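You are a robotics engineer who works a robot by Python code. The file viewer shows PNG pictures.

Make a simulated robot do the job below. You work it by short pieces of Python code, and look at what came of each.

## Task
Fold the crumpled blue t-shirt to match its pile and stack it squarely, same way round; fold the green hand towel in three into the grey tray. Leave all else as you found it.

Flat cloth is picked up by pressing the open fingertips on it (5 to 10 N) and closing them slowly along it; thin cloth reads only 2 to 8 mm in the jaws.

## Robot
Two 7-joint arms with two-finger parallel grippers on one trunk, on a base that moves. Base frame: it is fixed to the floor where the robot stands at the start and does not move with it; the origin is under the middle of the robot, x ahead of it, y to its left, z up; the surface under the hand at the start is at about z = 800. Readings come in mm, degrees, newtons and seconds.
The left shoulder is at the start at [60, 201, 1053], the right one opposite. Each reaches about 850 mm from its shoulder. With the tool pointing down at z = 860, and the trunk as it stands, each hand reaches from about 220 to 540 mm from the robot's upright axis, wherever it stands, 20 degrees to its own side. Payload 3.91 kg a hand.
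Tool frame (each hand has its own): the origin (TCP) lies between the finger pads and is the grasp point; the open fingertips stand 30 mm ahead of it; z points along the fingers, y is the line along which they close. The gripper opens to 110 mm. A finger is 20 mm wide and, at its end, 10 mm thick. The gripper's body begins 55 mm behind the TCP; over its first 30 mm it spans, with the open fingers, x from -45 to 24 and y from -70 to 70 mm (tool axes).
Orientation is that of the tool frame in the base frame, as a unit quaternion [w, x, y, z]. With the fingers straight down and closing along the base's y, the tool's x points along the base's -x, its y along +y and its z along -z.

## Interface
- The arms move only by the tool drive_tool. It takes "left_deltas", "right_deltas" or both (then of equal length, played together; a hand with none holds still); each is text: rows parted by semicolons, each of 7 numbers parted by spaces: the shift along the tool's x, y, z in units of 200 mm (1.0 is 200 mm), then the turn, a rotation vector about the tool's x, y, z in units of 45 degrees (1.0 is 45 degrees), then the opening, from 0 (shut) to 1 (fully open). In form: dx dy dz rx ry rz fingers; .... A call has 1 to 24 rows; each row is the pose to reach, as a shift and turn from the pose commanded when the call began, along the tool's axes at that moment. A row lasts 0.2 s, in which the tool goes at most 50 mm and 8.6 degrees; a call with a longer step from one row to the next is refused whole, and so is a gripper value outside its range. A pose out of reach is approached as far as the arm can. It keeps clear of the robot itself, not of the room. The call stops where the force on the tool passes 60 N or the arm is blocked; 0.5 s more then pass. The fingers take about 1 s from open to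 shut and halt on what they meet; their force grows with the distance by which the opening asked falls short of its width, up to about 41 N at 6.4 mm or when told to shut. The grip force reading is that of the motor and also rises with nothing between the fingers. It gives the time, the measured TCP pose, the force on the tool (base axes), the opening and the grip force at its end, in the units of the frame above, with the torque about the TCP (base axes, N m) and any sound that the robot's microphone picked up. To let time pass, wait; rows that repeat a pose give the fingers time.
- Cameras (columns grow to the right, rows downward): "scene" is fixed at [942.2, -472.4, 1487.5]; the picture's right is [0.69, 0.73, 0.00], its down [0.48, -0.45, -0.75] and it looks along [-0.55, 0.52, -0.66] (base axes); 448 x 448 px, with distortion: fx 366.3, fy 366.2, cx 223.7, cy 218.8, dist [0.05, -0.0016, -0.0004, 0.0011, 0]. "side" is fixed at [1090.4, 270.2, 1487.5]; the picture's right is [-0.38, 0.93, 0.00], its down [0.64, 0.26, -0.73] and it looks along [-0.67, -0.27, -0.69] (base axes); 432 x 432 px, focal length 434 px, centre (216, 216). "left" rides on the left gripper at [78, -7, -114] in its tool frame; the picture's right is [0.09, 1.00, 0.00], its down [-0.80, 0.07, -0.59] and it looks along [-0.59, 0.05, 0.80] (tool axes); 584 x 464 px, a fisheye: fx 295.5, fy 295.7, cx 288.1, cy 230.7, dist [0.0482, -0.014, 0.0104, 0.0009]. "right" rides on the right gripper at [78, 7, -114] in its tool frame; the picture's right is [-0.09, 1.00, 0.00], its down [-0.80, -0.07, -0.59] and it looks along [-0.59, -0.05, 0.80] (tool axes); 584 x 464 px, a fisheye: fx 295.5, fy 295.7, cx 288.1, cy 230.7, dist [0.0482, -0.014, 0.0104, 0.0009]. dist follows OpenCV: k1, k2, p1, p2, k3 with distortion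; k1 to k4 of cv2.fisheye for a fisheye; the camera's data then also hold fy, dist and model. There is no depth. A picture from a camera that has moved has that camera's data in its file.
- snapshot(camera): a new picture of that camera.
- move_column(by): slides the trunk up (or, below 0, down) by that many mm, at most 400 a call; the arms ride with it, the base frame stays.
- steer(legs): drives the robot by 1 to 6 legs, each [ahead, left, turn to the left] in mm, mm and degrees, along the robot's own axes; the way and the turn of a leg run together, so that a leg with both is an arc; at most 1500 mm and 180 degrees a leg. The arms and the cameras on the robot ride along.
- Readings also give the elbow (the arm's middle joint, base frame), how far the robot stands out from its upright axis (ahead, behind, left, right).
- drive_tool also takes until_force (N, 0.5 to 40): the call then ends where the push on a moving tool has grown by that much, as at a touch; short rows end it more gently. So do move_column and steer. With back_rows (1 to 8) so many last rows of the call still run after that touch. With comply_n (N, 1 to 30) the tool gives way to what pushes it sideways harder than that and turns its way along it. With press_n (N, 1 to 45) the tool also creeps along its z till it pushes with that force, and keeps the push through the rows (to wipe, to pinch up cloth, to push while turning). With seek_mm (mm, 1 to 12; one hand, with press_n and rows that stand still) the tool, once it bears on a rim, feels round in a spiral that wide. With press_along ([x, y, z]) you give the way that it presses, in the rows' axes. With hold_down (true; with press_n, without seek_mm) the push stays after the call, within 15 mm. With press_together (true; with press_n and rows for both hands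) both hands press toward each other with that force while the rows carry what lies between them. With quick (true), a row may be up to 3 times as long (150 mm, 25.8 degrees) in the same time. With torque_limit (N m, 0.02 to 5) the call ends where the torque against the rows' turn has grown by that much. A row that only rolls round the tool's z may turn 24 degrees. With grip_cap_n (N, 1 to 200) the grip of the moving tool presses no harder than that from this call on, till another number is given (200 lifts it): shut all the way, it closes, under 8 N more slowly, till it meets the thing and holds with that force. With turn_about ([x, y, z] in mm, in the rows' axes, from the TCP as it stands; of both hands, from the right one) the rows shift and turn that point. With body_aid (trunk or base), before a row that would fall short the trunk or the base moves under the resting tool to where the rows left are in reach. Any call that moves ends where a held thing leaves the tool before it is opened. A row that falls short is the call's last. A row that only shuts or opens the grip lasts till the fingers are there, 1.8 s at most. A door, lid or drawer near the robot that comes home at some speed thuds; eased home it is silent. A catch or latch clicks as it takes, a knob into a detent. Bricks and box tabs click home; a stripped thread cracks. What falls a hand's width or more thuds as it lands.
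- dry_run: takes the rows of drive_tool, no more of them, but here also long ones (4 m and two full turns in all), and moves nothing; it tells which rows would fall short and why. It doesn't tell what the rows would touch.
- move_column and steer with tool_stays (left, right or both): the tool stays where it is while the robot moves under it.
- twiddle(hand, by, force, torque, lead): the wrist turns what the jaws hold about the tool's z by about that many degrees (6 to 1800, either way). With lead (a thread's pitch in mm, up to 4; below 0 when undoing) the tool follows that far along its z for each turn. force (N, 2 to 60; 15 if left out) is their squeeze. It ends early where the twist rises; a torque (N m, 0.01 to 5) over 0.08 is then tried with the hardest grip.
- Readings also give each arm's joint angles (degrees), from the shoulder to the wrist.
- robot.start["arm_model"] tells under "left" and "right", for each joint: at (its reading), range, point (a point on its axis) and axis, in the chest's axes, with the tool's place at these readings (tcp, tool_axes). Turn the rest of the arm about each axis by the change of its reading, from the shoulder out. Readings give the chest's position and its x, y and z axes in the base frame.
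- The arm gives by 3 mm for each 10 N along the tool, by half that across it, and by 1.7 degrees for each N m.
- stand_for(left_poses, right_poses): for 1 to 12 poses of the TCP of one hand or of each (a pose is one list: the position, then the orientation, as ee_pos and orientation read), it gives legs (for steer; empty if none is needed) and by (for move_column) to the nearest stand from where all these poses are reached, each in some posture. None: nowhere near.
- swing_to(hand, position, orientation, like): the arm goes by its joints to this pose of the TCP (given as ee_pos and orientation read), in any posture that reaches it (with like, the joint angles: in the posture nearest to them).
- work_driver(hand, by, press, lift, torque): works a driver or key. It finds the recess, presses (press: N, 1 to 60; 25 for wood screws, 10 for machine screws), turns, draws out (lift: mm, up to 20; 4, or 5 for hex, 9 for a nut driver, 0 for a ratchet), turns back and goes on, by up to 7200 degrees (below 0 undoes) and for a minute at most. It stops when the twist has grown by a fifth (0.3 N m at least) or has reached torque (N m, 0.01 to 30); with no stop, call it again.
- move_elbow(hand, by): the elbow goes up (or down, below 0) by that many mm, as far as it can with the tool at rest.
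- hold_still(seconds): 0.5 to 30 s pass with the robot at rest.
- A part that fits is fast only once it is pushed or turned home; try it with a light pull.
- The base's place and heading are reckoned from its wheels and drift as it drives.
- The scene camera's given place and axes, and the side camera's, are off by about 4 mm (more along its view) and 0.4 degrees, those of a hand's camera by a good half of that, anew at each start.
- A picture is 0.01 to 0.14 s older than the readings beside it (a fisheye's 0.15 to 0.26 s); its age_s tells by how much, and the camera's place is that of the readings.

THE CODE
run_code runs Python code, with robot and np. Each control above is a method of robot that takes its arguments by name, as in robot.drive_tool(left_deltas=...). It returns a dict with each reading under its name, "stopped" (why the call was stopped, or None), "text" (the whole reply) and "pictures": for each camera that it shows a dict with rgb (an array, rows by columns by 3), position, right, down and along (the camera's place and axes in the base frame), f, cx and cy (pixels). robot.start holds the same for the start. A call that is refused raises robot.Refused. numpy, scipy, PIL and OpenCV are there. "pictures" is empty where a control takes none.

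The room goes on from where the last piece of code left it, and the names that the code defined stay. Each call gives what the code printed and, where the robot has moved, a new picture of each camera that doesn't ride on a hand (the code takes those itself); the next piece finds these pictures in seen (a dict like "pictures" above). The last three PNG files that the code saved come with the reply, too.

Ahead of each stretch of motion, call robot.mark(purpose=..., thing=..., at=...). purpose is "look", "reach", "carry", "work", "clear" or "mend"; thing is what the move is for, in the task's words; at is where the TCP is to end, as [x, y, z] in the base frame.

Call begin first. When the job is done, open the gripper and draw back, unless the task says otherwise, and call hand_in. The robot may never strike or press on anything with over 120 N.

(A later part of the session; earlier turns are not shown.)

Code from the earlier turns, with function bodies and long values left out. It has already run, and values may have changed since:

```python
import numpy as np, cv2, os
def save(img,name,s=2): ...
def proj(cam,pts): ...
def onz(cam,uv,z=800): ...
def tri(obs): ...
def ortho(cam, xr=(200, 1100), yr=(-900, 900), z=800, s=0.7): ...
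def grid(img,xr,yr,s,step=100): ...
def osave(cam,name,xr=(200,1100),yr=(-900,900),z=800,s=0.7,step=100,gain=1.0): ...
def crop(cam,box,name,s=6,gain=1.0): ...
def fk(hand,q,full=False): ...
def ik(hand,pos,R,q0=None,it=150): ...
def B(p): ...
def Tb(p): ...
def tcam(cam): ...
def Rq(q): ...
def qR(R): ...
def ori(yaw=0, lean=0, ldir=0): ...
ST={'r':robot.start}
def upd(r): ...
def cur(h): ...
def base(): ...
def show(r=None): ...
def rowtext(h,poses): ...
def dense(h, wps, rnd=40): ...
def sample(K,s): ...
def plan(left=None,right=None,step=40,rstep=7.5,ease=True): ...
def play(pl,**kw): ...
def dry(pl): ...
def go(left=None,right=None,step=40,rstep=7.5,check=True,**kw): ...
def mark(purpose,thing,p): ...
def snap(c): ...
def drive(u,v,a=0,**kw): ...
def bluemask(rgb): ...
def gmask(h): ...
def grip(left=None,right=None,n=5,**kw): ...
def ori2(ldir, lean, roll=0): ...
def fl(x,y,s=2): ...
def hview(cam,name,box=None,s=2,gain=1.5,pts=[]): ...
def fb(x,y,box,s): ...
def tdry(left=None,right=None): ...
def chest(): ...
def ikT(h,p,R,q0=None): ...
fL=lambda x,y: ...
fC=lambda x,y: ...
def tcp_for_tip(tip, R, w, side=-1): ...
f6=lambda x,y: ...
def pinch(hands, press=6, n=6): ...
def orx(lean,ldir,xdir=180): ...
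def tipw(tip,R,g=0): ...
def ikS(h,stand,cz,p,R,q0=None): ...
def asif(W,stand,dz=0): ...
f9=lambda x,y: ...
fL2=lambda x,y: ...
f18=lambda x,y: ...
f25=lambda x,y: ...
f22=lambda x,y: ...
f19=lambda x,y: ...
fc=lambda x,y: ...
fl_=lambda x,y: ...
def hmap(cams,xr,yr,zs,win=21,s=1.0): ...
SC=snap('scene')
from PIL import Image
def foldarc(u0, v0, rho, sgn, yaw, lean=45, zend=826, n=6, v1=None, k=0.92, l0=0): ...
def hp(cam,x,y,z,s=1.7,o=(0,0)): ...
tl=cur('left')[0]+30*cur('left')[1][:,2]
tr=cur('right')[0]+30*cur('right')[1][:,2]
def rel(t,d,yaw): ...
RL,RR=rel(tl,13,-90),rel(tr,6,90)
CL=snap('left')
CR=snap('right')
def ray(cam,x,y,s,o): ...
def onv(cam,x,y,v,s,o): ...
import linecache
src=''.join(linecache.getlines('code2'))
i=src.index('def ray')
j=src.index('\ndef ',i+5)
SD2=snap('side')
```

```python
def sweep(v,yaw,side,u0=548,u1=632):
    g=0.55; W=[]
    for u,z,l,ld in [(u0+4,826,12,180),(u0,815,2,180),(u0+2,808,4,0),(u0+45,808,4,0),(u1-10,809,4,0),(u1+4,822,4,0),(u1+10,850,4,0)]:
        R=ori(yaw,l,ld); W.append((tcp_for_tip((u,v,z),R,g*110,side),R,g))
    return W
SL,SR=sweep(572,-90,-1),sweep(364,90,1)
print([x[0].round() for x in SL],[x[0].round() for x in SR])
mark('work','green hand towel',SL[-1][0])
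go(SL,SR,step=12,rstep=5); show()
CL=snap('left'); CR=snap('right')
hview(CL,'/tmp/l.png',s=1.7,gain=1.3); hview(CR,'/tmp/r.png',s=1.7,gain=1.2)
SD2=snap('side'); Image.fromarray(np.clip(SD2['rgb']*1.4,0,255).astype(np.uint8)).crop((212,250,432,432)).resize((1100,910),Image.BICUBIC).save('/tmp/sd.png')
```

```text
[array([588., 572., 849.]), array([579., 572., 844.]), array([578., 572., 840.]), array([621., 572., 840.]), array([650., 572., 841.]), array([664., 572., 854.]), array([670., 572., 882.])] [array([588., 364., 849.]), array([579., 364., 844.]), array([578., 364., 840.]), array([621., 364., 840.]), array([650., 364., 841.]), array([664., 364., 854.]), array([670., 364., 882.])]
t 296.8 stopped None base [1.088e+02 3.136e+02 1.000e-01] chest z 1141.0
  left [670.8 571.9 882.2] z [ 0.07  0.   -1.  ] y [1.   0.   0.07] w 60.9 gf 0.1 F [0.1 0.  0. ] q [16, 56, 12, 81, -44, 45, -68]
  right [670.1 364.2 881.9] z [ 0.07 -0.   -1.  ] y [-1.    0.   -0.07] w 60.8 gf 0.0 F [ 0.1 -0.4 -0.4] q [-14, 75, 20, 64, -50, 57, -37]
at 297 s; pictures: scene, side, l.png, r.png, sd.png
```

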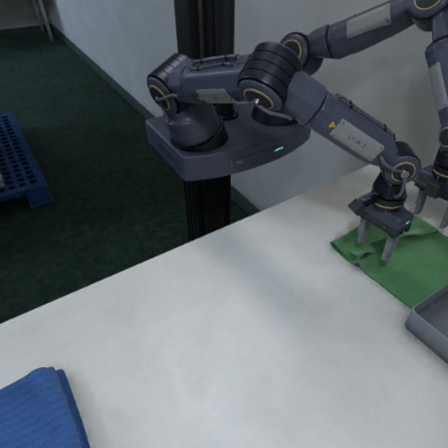

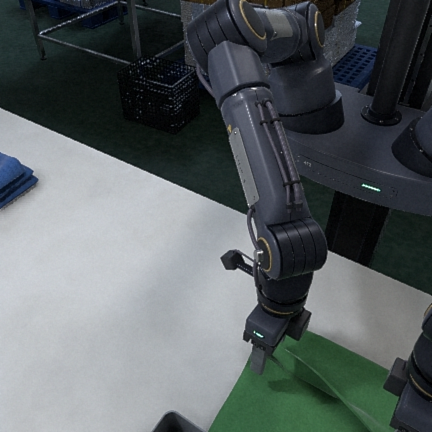

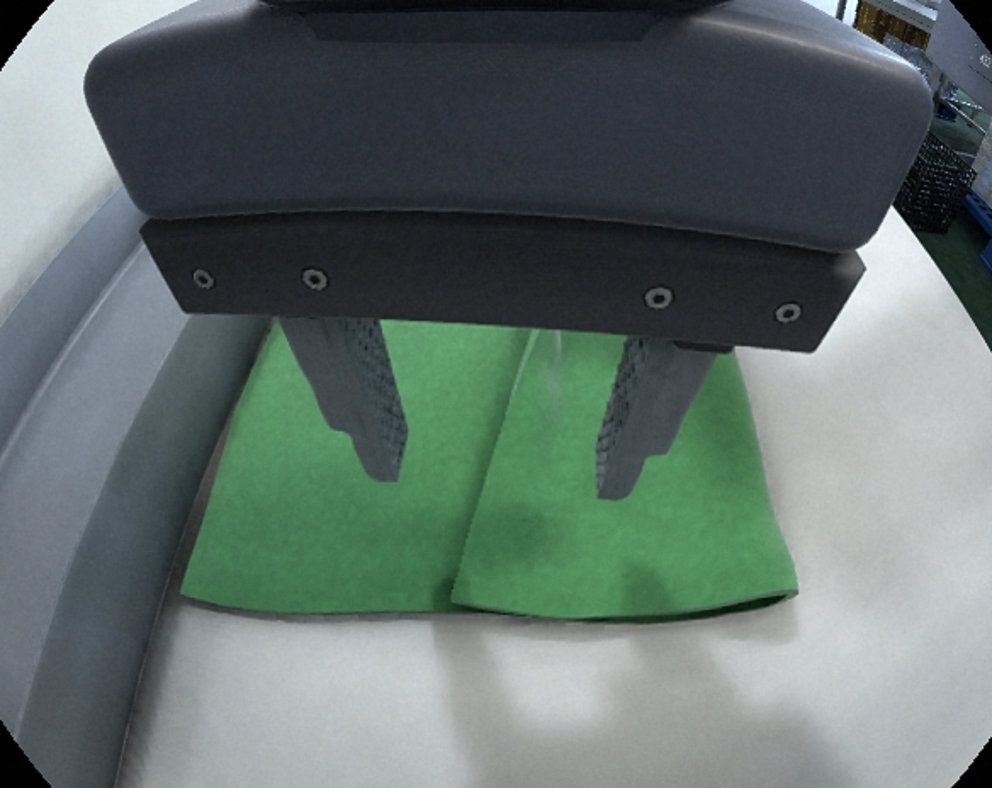

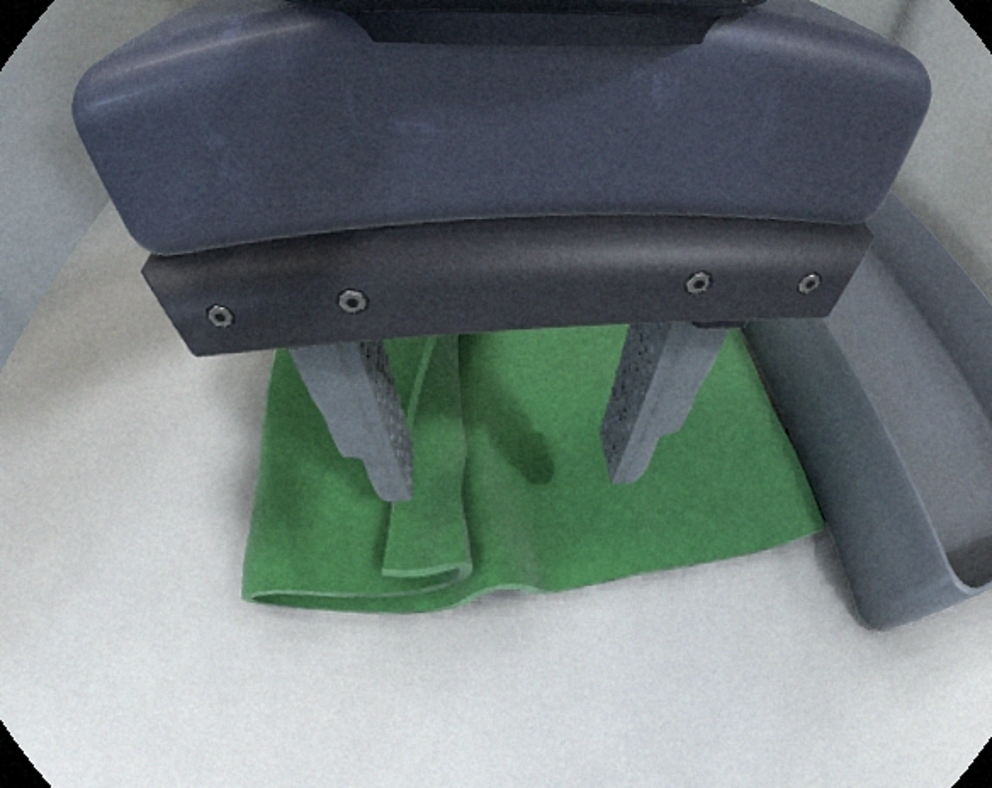

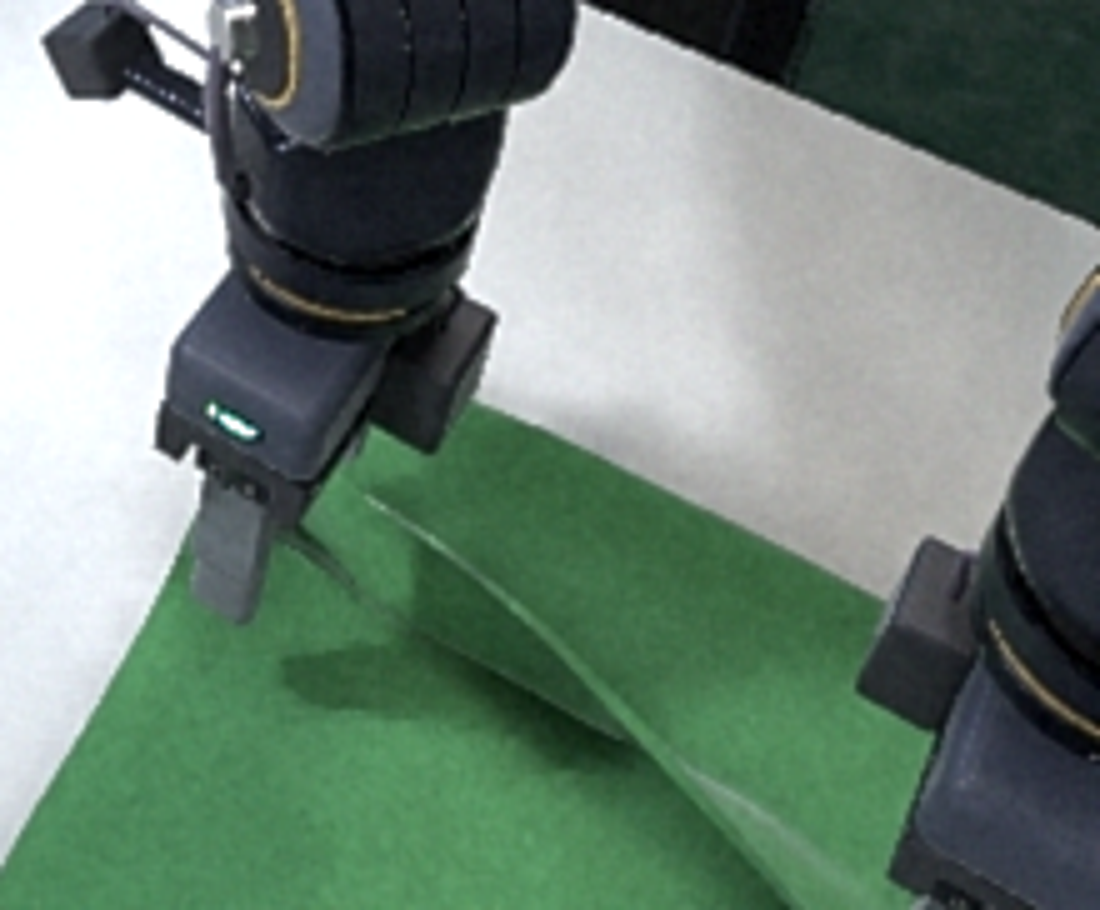

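```python
osave(CL,'/tmp/a.png',xr=(480,900),yr=(280,700),z=804,s=1.4,step=50,gain=1.3); osave(CR,'/tmp/b.png',xr=(480,900),yr=(240,660),z=804,s=1.4,step=50,gain=1.2)
def side2(fs,name):
    ims=[Image.open(f) for f in fs]; c=Image.new('RGB',(sum(i.width for i in ims),max(i.height for i in ims))); x=0
    for i in ims: c.paste(i,(x,0)); x+=i.width
    c.save(name)
side2(['/tmp/a.png','/tmp/b.png'],'/tmp/o.png')
SC3=snap('scene')
for n,c in (('a',SC),('b',SC3)): Image.fromarray(np.clip(c['rgb']*1.4,0,255).astype(np.uint8)).crop((310,200,448,370)).resize((552,680),Image.BICUBIC).save('/tmp/%s.png'%n)
side2(['/tmp/a.png','/tmp/b.png'],'/tmp/sc.png')
hview(CR,'/tmp/r.png',box=(130,180,400,380),s=4,gain=1.3)
import os; os.remove('/tmp/a.png'); os.remove('/tmp/b.png')
```

```text
at 297 s; pictures: o.png, sc.png, r.png
```

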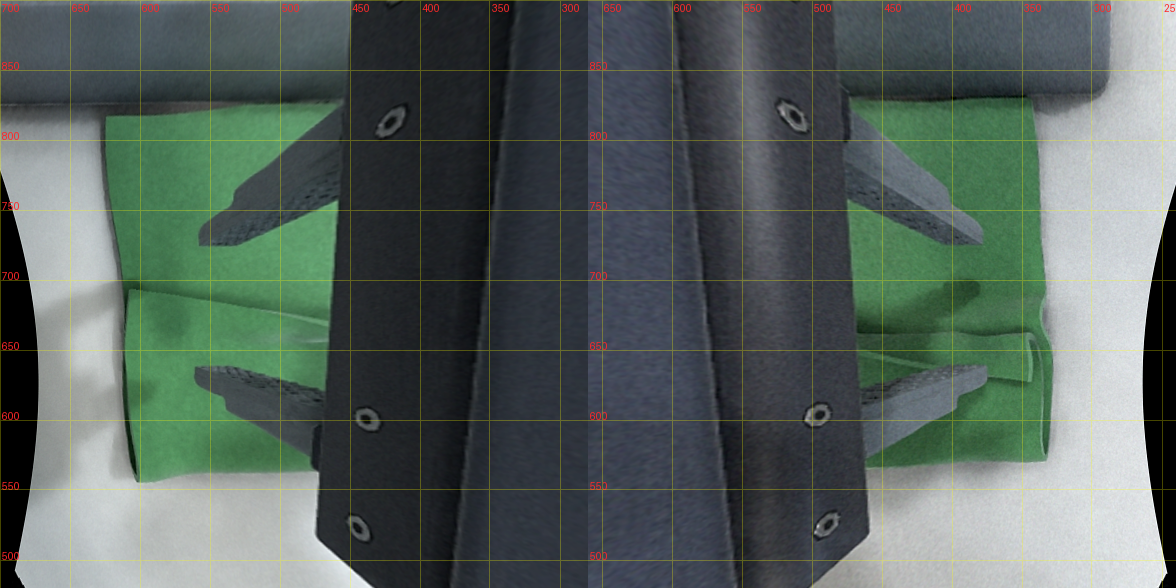

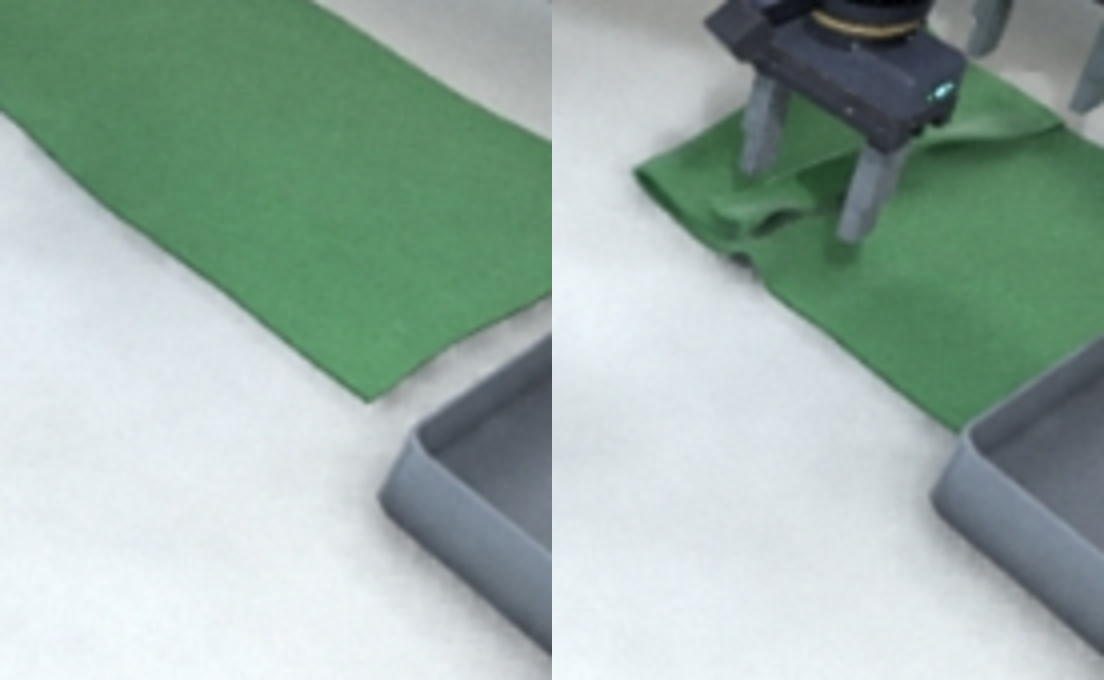

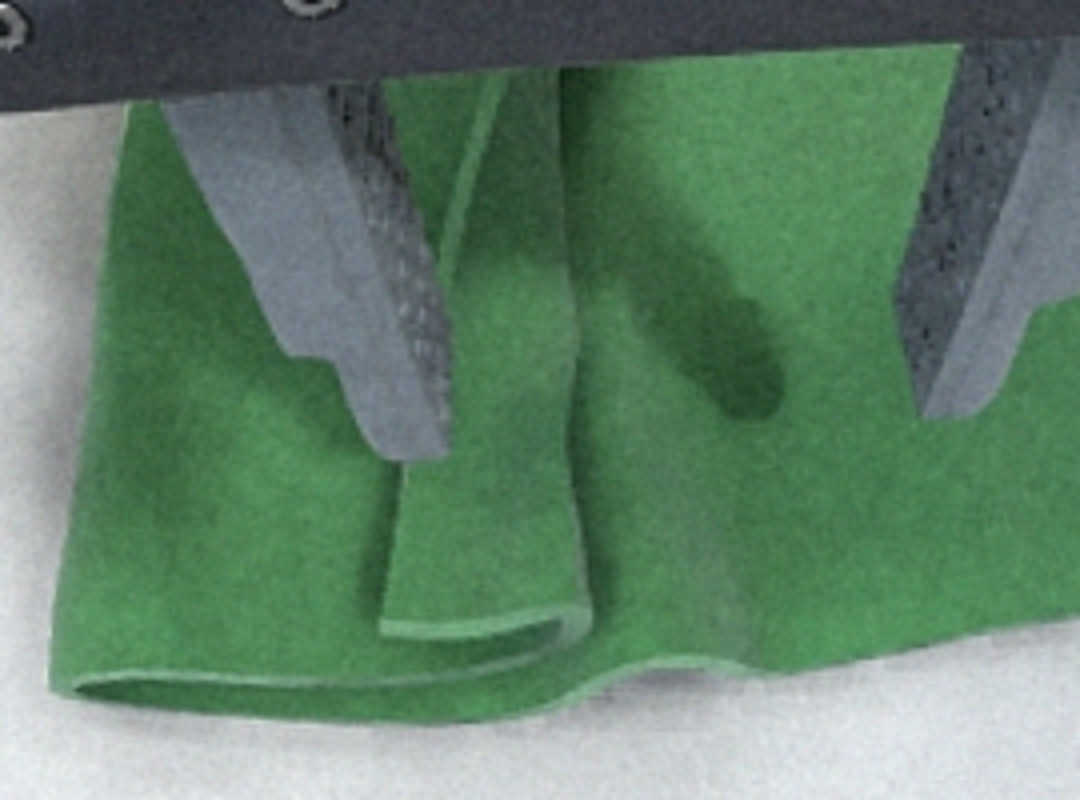

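```python
def rawh(x,y,s,o=(0,0)): return (583.5-(x/s+o[0]),463.5-(y/s+o[1]))
def curve_hit(camA,uvA,camB,polyB):
    # point on ray of A that projects nearest to polyline in B
    P=np.array(polyB,float); D=np.concatenate([np.linspace(P[i],P[i+1],60) for i in range(len(P)-1)])
    best=None
    for z in np.arange(800,880,0.5):
        p=onz(camA,uvA,z); d=np.linalg.norm(D-np.array(proj(camB,p)),axis=1).min()
        if best is None or d<best[0]: best=(round(d,2),p.round(1))
    return best
tailR=[(385,628),(400,465),(445,280),(470,170),(500,75)]
sdp=[(212+x/5-.5,250+y/5-.5) for x,y in [(330,470),(365,495),(430,540),(500,590),(560,655),(620,730),(700,810),(790,905)]]
for q in tailR: print(q,curve_hit(CR,rawh(*q,4,(130,180)),SD2,sdp))
# side-camera offset from the fold line (z 806)
foldR=[hp(CR,x,y,807,4,(130,180)) for x,y in [(52,690),(90,400),(128,110)]]; print(foldR)
print([onz(SD2,(212+x/5-.5,250+y/5-.5),807).round(1) for x,y in [(480,403),(680,497),(880,600)]])
hview(CR,'/tmp/r.png',box=(400,100,584,400),s=3.2,gain=1.4); hview(CL,'/tmp/l.png',box=(0,100,200,464),s=2.7,gain=1.5)
side2(['/tmp/l.png','/tmp/r.png'],'/tmp/o.png'); os.remove('/tmp/l.png'); os.remove('/tmp/r.png')
print(CL['position'],CR['position'])
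```

```text
(385, 628) (np.float64(0.04), array([627.9, 344.9, 802. ]))
(400, 465) (np.float64(0.55), array([629.8, 375.8, 800. ]))
(445, 280) (np.float64(0.11), array([637.7, 414.6, 801. ]))
(470, 170) (np.float64(3.41), array([642.3, 442.8, 800. ]))
(500, 75) (np.float64(6.78), array([648.7, 469.9, 800. ]))
[array([572.5, 332.1, 807. ]), array([572. , 386.2, 807. ]), array([566.9, 456.7, 807. ])]
[array([577.5, 375.8, 807. ]), array([574.2, 448.9, 807. ]), array([574.2, 518.2, 807. ])]
[655.54975997 649.8121207  995.1       ] [654.70714896 286.94645684 995.5       ]
at 297 s; pictures: o.png
```

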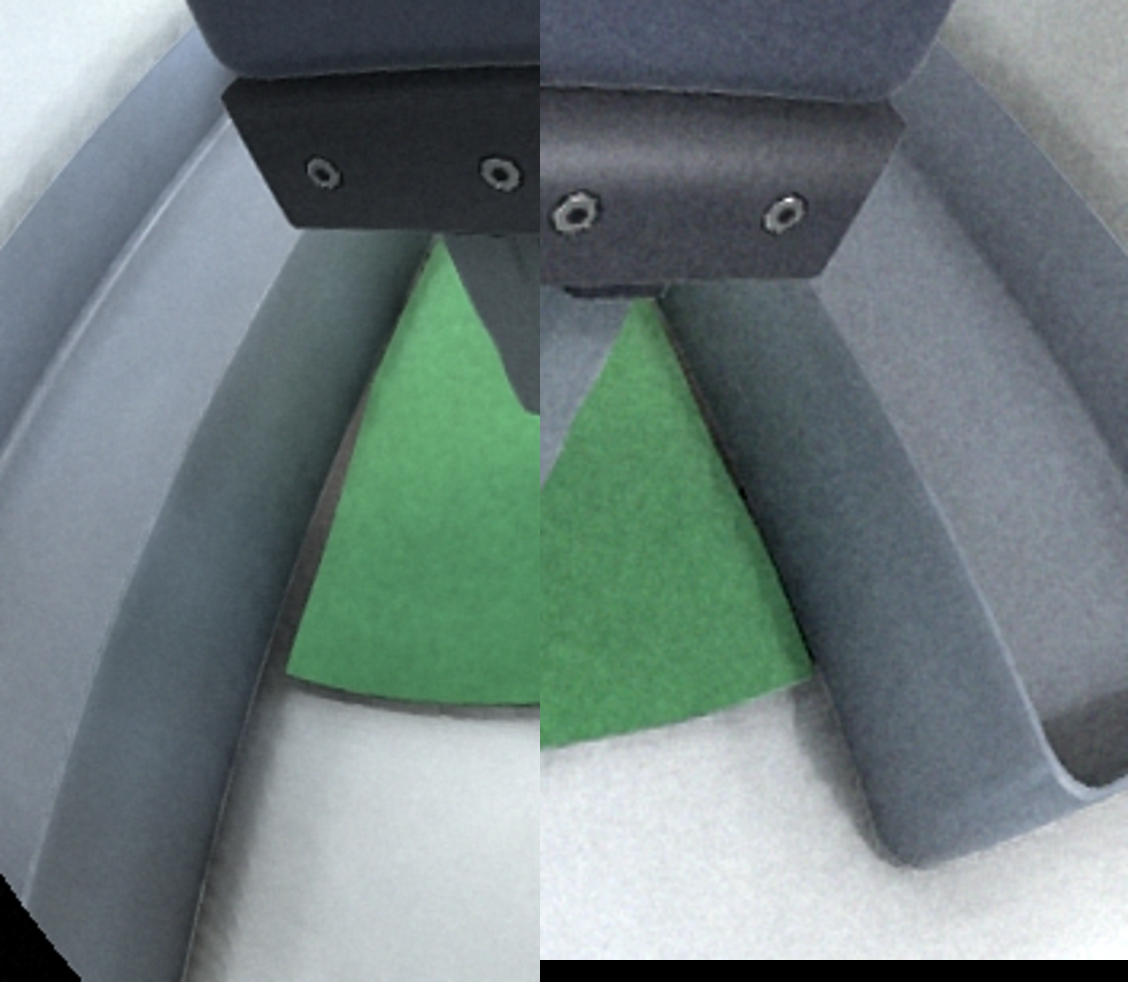

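```python
SD3=dict(SD2); SD3['position']=np.array(SD2['position'])+[-7,0,0]
for q in tailR: print(q,curve_hit(CR,rawh(*q,4,(130,180)),SD3,sdp))
def Rr(x,y,z): return hp(CR,x-540,y,z,3.2,(400,100)).tolist()
def Lr(x,y,z): return hp(CL,x,y,z,2.7,(0,100)).tolist()
print('foot R',Rr(745,490,801),Rr(870,820,801),Rr(920,866,801)); print('foot L',Lr(310,520,801),Lr(190,950,801))
for z in (840,845,850,855): print(z,'near rim',Rr(905,440,z),Rr(1040,740,z),Lr(200,420,z),Lr(40,860,z),'far rim',Rr(1050,155,z),Lr(100,120,z))
print('far foot inside',Rr(1020,310,803),Rr(1110,450,803),Lr(100,305,803),Lr(10,440,803))
```

```text
(385, 628) (np.float64(1.92), array([629.2, 341.9, 812. ]))
(400, 465) (np.float64(0.04), array([631.8, 368.6, 816. ]))
(445, 280) (np.float64(0.09), array([639.5, 400.5, 822.5]))
(470, 170) (np.float64(0.05), array([642.4, 442.4, 800.5]))
(500, 75) (np.float64(3.1), array([648.7, 469.9, 800. ]))
foot R [833.9, 401.6, 801.0] [834.7, 304.1, 801.0] [846.6, 289.0, 801.0]
foot L [830.4, 575.3, 801.0] [827.4, 708.4, 801.0]
840 near rim [860.2, 390.0, 840.0] [859.5, 305.5, 840.0] [853.2, 564.9, 840.0] [850.0, 695.3, 840.0] far rim [1082.9, 542.8, 840.0] [1078.2, 387.2, 840.0]
845 near rim [853.6, 386.7, 845.0] [853.0, 304.9, 845.0] [846.8, 567.6, 845.0] [843.8, 693.8, 845.0] far rim [1069.1, 534.6, 845.0] [1064.6, 395.7, 845.0]
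850 near rim [847.0, 383.4, 850.0] [846.4, 304.3, 850.0] [840.5, 570.3, 850.0] [837.5, 692.4, 850.0] far rim [1055.3, 526.3, 850.0] [1051.0, 404.2, 850.0]
855 near rim [840.4, 380.0, 855.0] [839.8, 303.7, 855.0] [834.1, 573.1, 855.0] [831.2, 690.9, 855.0] far rim [1041.6, 518.1, 855.0] [1037.3, 412.6, 855.0]
far foot inside [1030.2, 476.5, 803.0] [1031.4, 404.4, 803.0] [1015.1, 489.5, 803.0] [1023.9, 565.5, 803.0]
at 297 s; pictures: none, as the robot has not moved
```

```python
def dragb(u,v,yaw):
    R=ori(yaw); g=0.06
    return [tipw((u+14,v,842),R,0.12),tipw((u+2,v,822),R,g),tipw((u,v,806.5),R,g),tipw((u-6,v,806.5),R,g),tipw((u-46,v,806.5),R,g),tipw((u-47,v,820),R,g)]
DL,DR=dragb(600,560,-90),dragb(604,388,90)
mark('mend','green hand towel',DL[-1][0])
go(DL,DR,step=16,rstep=5); show()
CL=snap('left'); CR=snap('right')
hview(CL,'/tmp/l.png',s=1.7,gain=1.3); hview(CR,'/tmp/r.png',s=1.7,gain=1.2)
SD2=snap('side'); Image.fromarray(np.clip(SD2['rgb']*1.4,0,255).astype(np.uint8)).crop((212,250,432,432)).resize((1100,910),Image.BICUBIC).save('/tmp/sd.png')
```

```text
t 299.6 stopped None base [1.088e+02 3.136e+02 1.000e-01] chest z 1140.5
  left [552.  561.  850.5] z [-0. -0. -1.] y [ 1.   -0.01 -0.  ] w 6.2 gf 0.2 F [ 0.3  0.1 -0.1] q [15, 50, 6, 105, -51, 32, -56]
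  right [556.7 388.2 850. ] z [ 0. -0. -1.] y [-1.  0. -0.] w 6.9 gf 0.0 F [-0.  -0.3 -0.4] q [-18, 73, 18, 84, -53, 47, -20]
at 300 s; pictures: scene, side, l.png, r.png, sd.png
```

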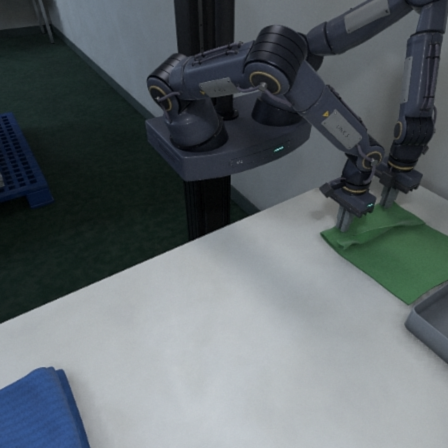

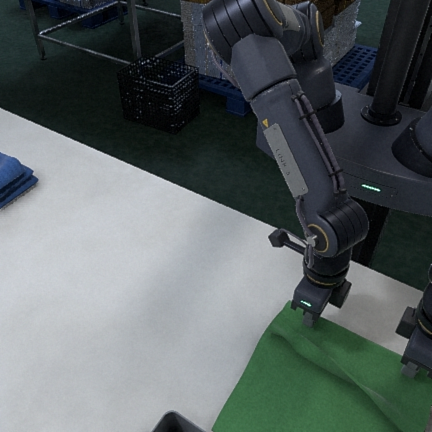

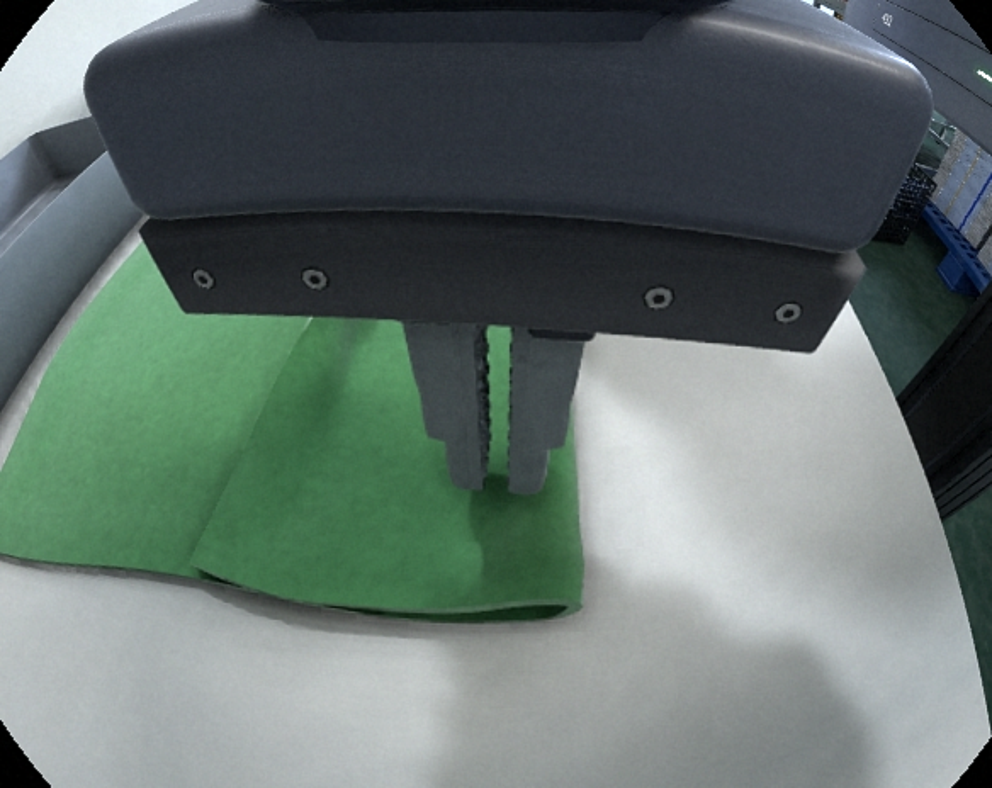

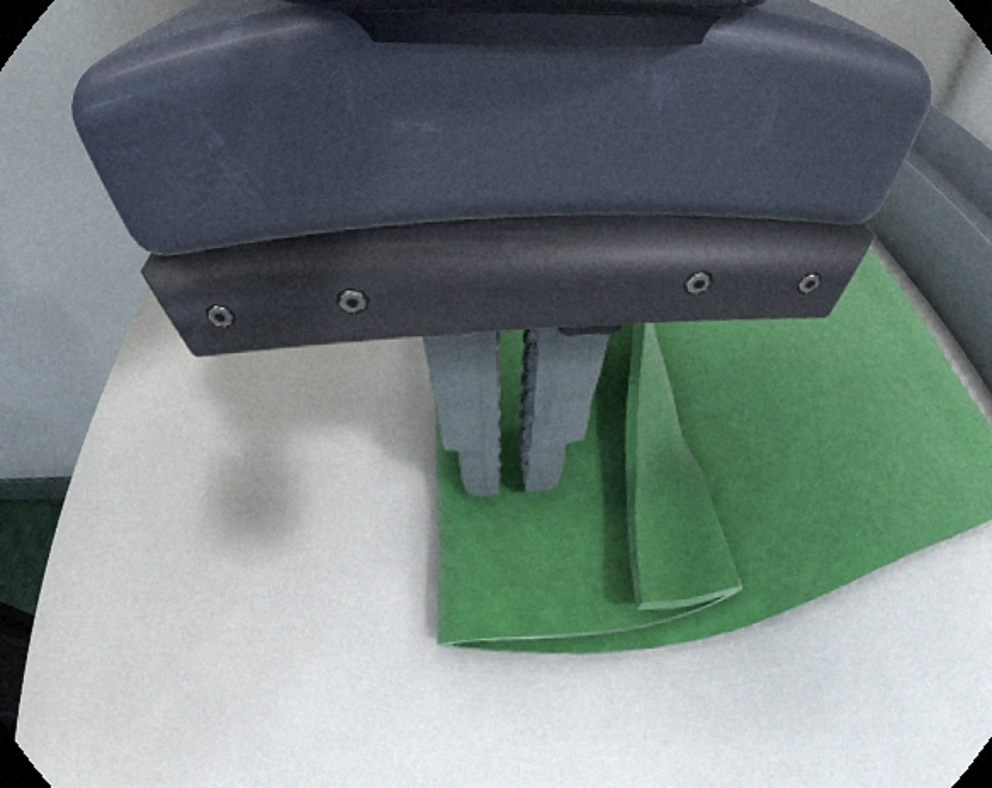

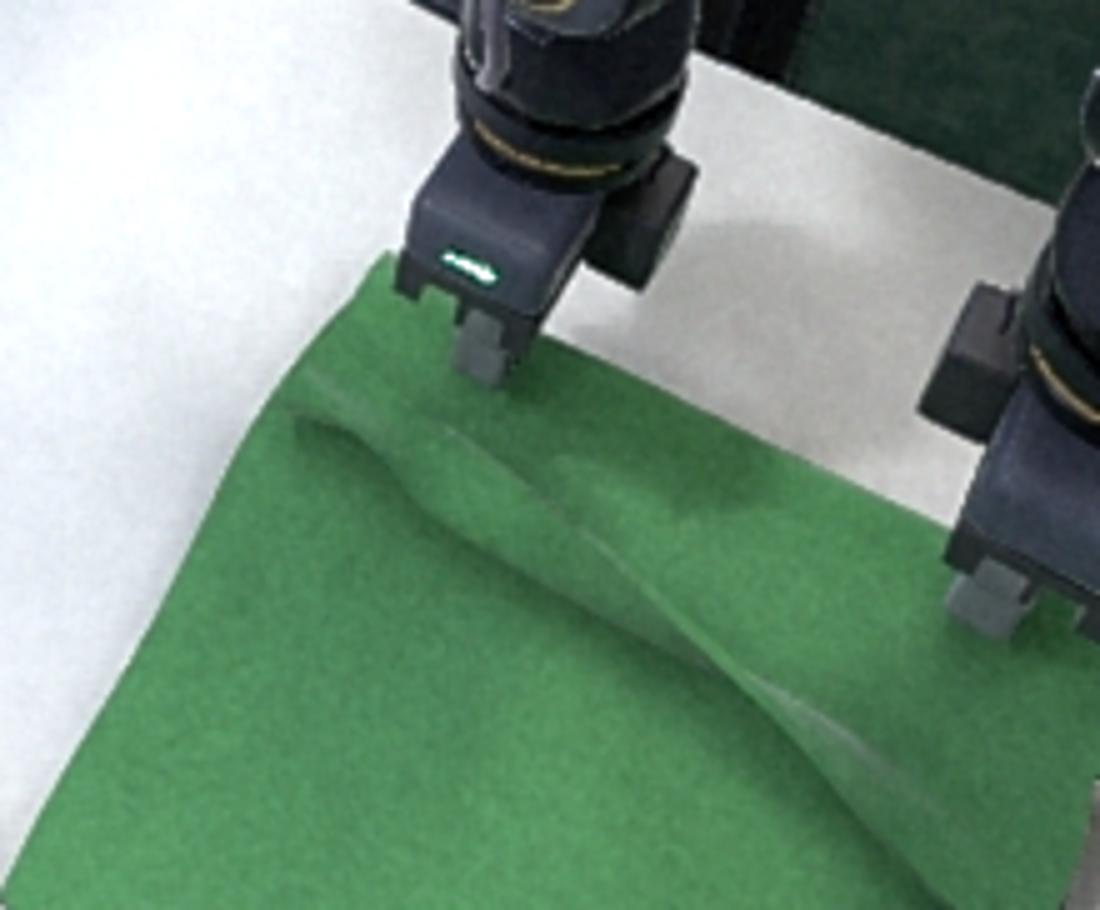

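```python
osave(CL,'/tmp/a.png',xr=(480,900),yr=(380,680),z=804,s=1.8,step=50,gain=1.3); osave(CR,'/tmp/b.png',xr=(480,900),yr=(270,570),z=804,s=1.8,step=50,gain=1.2)
side2(['/tmp/a.png','/tmp/b.png'],'/tmp/o.png'); os.remove('/tmp/a.png'); os.remove('/tmp/b.png')
hview(CR,'/tmp/r.png',box=(240,180,480,400),s=4.5,gain=1.3)
SD3=dict(SD2); SD3['position']=np.array(SD2['position'])+[-7,0,0]
sdp=[(212+x/5-.5,250+y/5-.5) for x,y in [(305,370),(380,400),(450,430),(540,495),(600,545),(700,650),(760,700)]]
for q in [(640,603),(631,520),(630,440),(636,370)]: print(q,curve_hit(CR,rawh(*q,1.7),SD3,sdp),hp(CR,*q,815),hp(CR,*q,825))
```

```text
(640, 603) (np.float64(0.11), array([593.8, 340. , 814. ])) [593.5 339.8 815. ] [590.5 337.9 825. ]
(631, 520) (np.float64(0.05), array([594.8, 365.3, 819.5])) [596.2 367.  815. ] [593.1 363.3 825. ]
(630, 440) (np.float64(0.15), array([599.8, 392.3, 823. ])) [602.7 396.9 815. ] [599.1 391.1 825. ]
(636, 370) (np.float64(0.13), array([607.5, 418.3, 827.5])) [612.9 428.1 815. ] [608.6 420.2 825. ]
at 300 s; pictures: o.png, r.png
```

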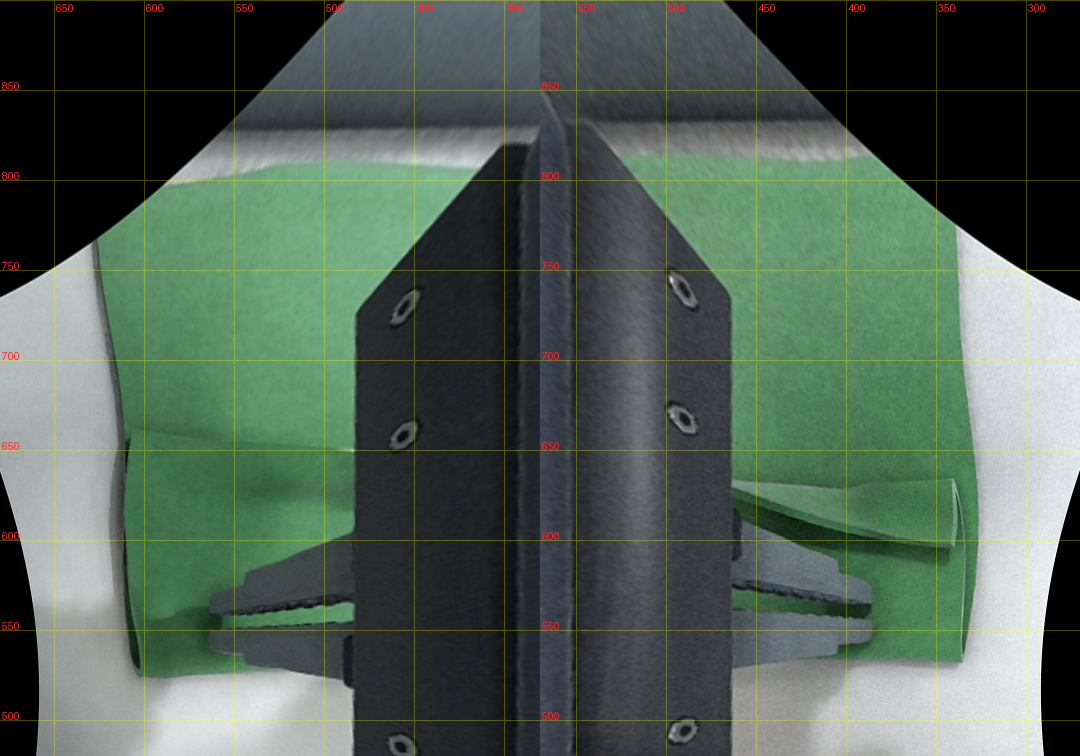

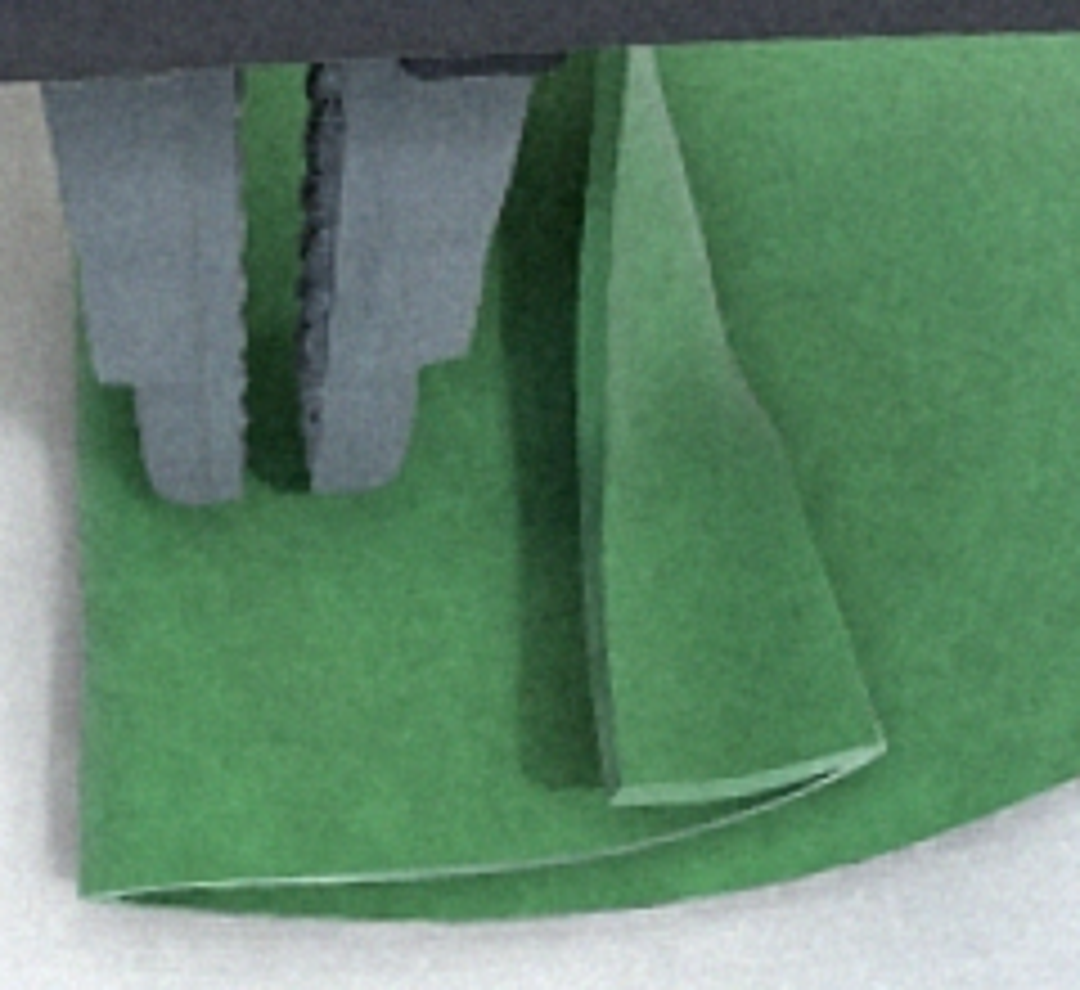

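```python
print(ST['r']['stands out'], ST['r']['trunk travel left (down, up)'])
g=0.32
PL=[((779,590,900),ori(-90),g),((779,590,836),ori(-90),g)]; PR=[((790,370,900),ori(90),g),((790,370,836),ori(90),g)]
F2L=foldarc(777,590,103,-1,-90,40,zend=828,n=5,v1=580); F2R=foldarc(788,370,104,-1,90,40,zend=828,n=5,v1=360)
for ur in (200,220,240):
    st=(ur,313.6,0)
    print(ur,'fold2'); tdry(asif(PL+F2L,st),asif(PR+F2R,st))
for ur in (220,240,260):
  for lean in (10,20,30):
    st=(ur,313.6,0)
    TL=[((605,585,900),ori(0),0),((800,600,960),ori(0,lean,0),0),tipw((933,615,880),ori(0,lean,0)),tipw((933,615,812),ori(0,lean,0))]
    TR=[((605,355,900),ori(0),0),((800,370,960),ori(0,lean,0),0),tipw((933,385,880),ori(0,lean,0)),tipw((933,385,812),ori(0,lean,0))]
    print(ur,lean,dry(plan(asif(TL,st),asif(TR,st)))[:260])
```

```text
[510.0, 290.0, 410.0, 290.0] [-585.0, 5.0]
200 fold2
every row is in reach
220 fold2
every row is in reach
240 fold2
right hand would fall short: row 13 (row 13: the arm would meet the robot's body; short by 6.0 mm and 1.0 degrees; the last pose is in reach with the trunk moved by -50.0 mm; with body_aid the robot looks for a place from which the rows are in reach)
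220 10 right hand would fall short: row 22, 23, 24 (row 22: joint 4 at its end (1 is at the shoulder); short by 28.0 mm and 0.0 degrees; no clear posture reaches the last pose from here; it does with the base 100.0 mm ahead and 0.0 to the left; it does with the tool 
220 20 every row is in reach
220 30 every row is in reach
240 10 right hand would fall short: row 22, 23, 24 (row 22: joint 4 at its end (1 is at the shoulder); short by 5.0 mm and 0.0 degrees; no clear posture reaches the last pose from here; it does with the base 100.0 mm ahead and 0.0 to the left; it does with the tool t
240 20 every row is in reach
240 30 every row is in reach
260 10 every row is in reach
260 20 every row is in reach
260 30 every row is in reach
at 300 s; pictures: scene, side
```

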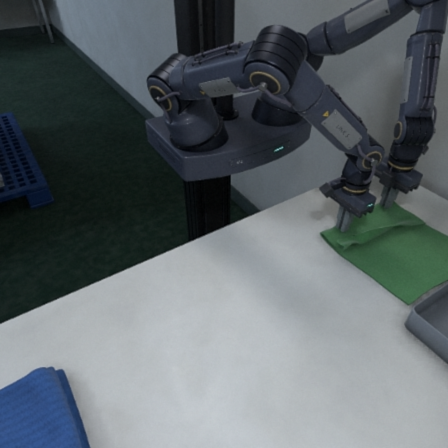

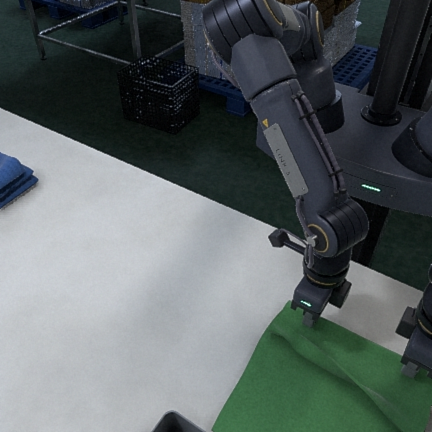

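```python
R9=ori(90); L9=ori(-90)
SR=[tipw((575,385,814),R9,0.06),tipw((620,380,813),R9,0.06),tipw((662,374,813),R9,0.06),tipw((678,372,828),R9,0.06),tipw((684,370,875),R9,0.32)]
SL=[tipw((558,562,835),L9,0.06),tipw((595,571,858),L9,0.15),tipw((635,581,870),L9,0.25),tipw((652,585,873),L9,0.32),tipw((673,590,875),L9,0.32)]
mark('mend','green hand towel',SR[-1][0])
go(SL,SR,step=15,rstep=5); show()
CL=snap('left'); CR=snap('right')
hview(CL,'/tmp/l.png',s=1.7,gain=1.3); hview(CR,'/tmp/r.png',s=1.7,gain=1.2)
SD2=snap('side'); Image.fromarray(np.clip(SD2['rgb']*1.4,0,255).astype(np.uint8)).crop((212,250,432,432)).resize((1100,910),Image.BICUBIC).save('/tmp/sd.png')
```

```text
t 302.6 stopped None base [1.088e+02 3.136e+02 1.000e-01] chest z 1140.4
  left [672.8 590.1 905.3] z [ 0. -0. -1.] y [ 1. -0.  0.] w 36.3 gf 0.2 F [-0.1  0.1  0.1] q [18, 54, 15, 77, -40, 54, -74]
  right [683.7 370.3 905.3] z [-0.  0. -1.] y [-1. -0.  0.] w 34.9 gf 0.0 F [-0.2 -0.2 -0.5] q [-13, 77, 24, 55, -47, 66, -43]
at 303 s; pictures: scene, side, l.png, r.png, sd.png
```

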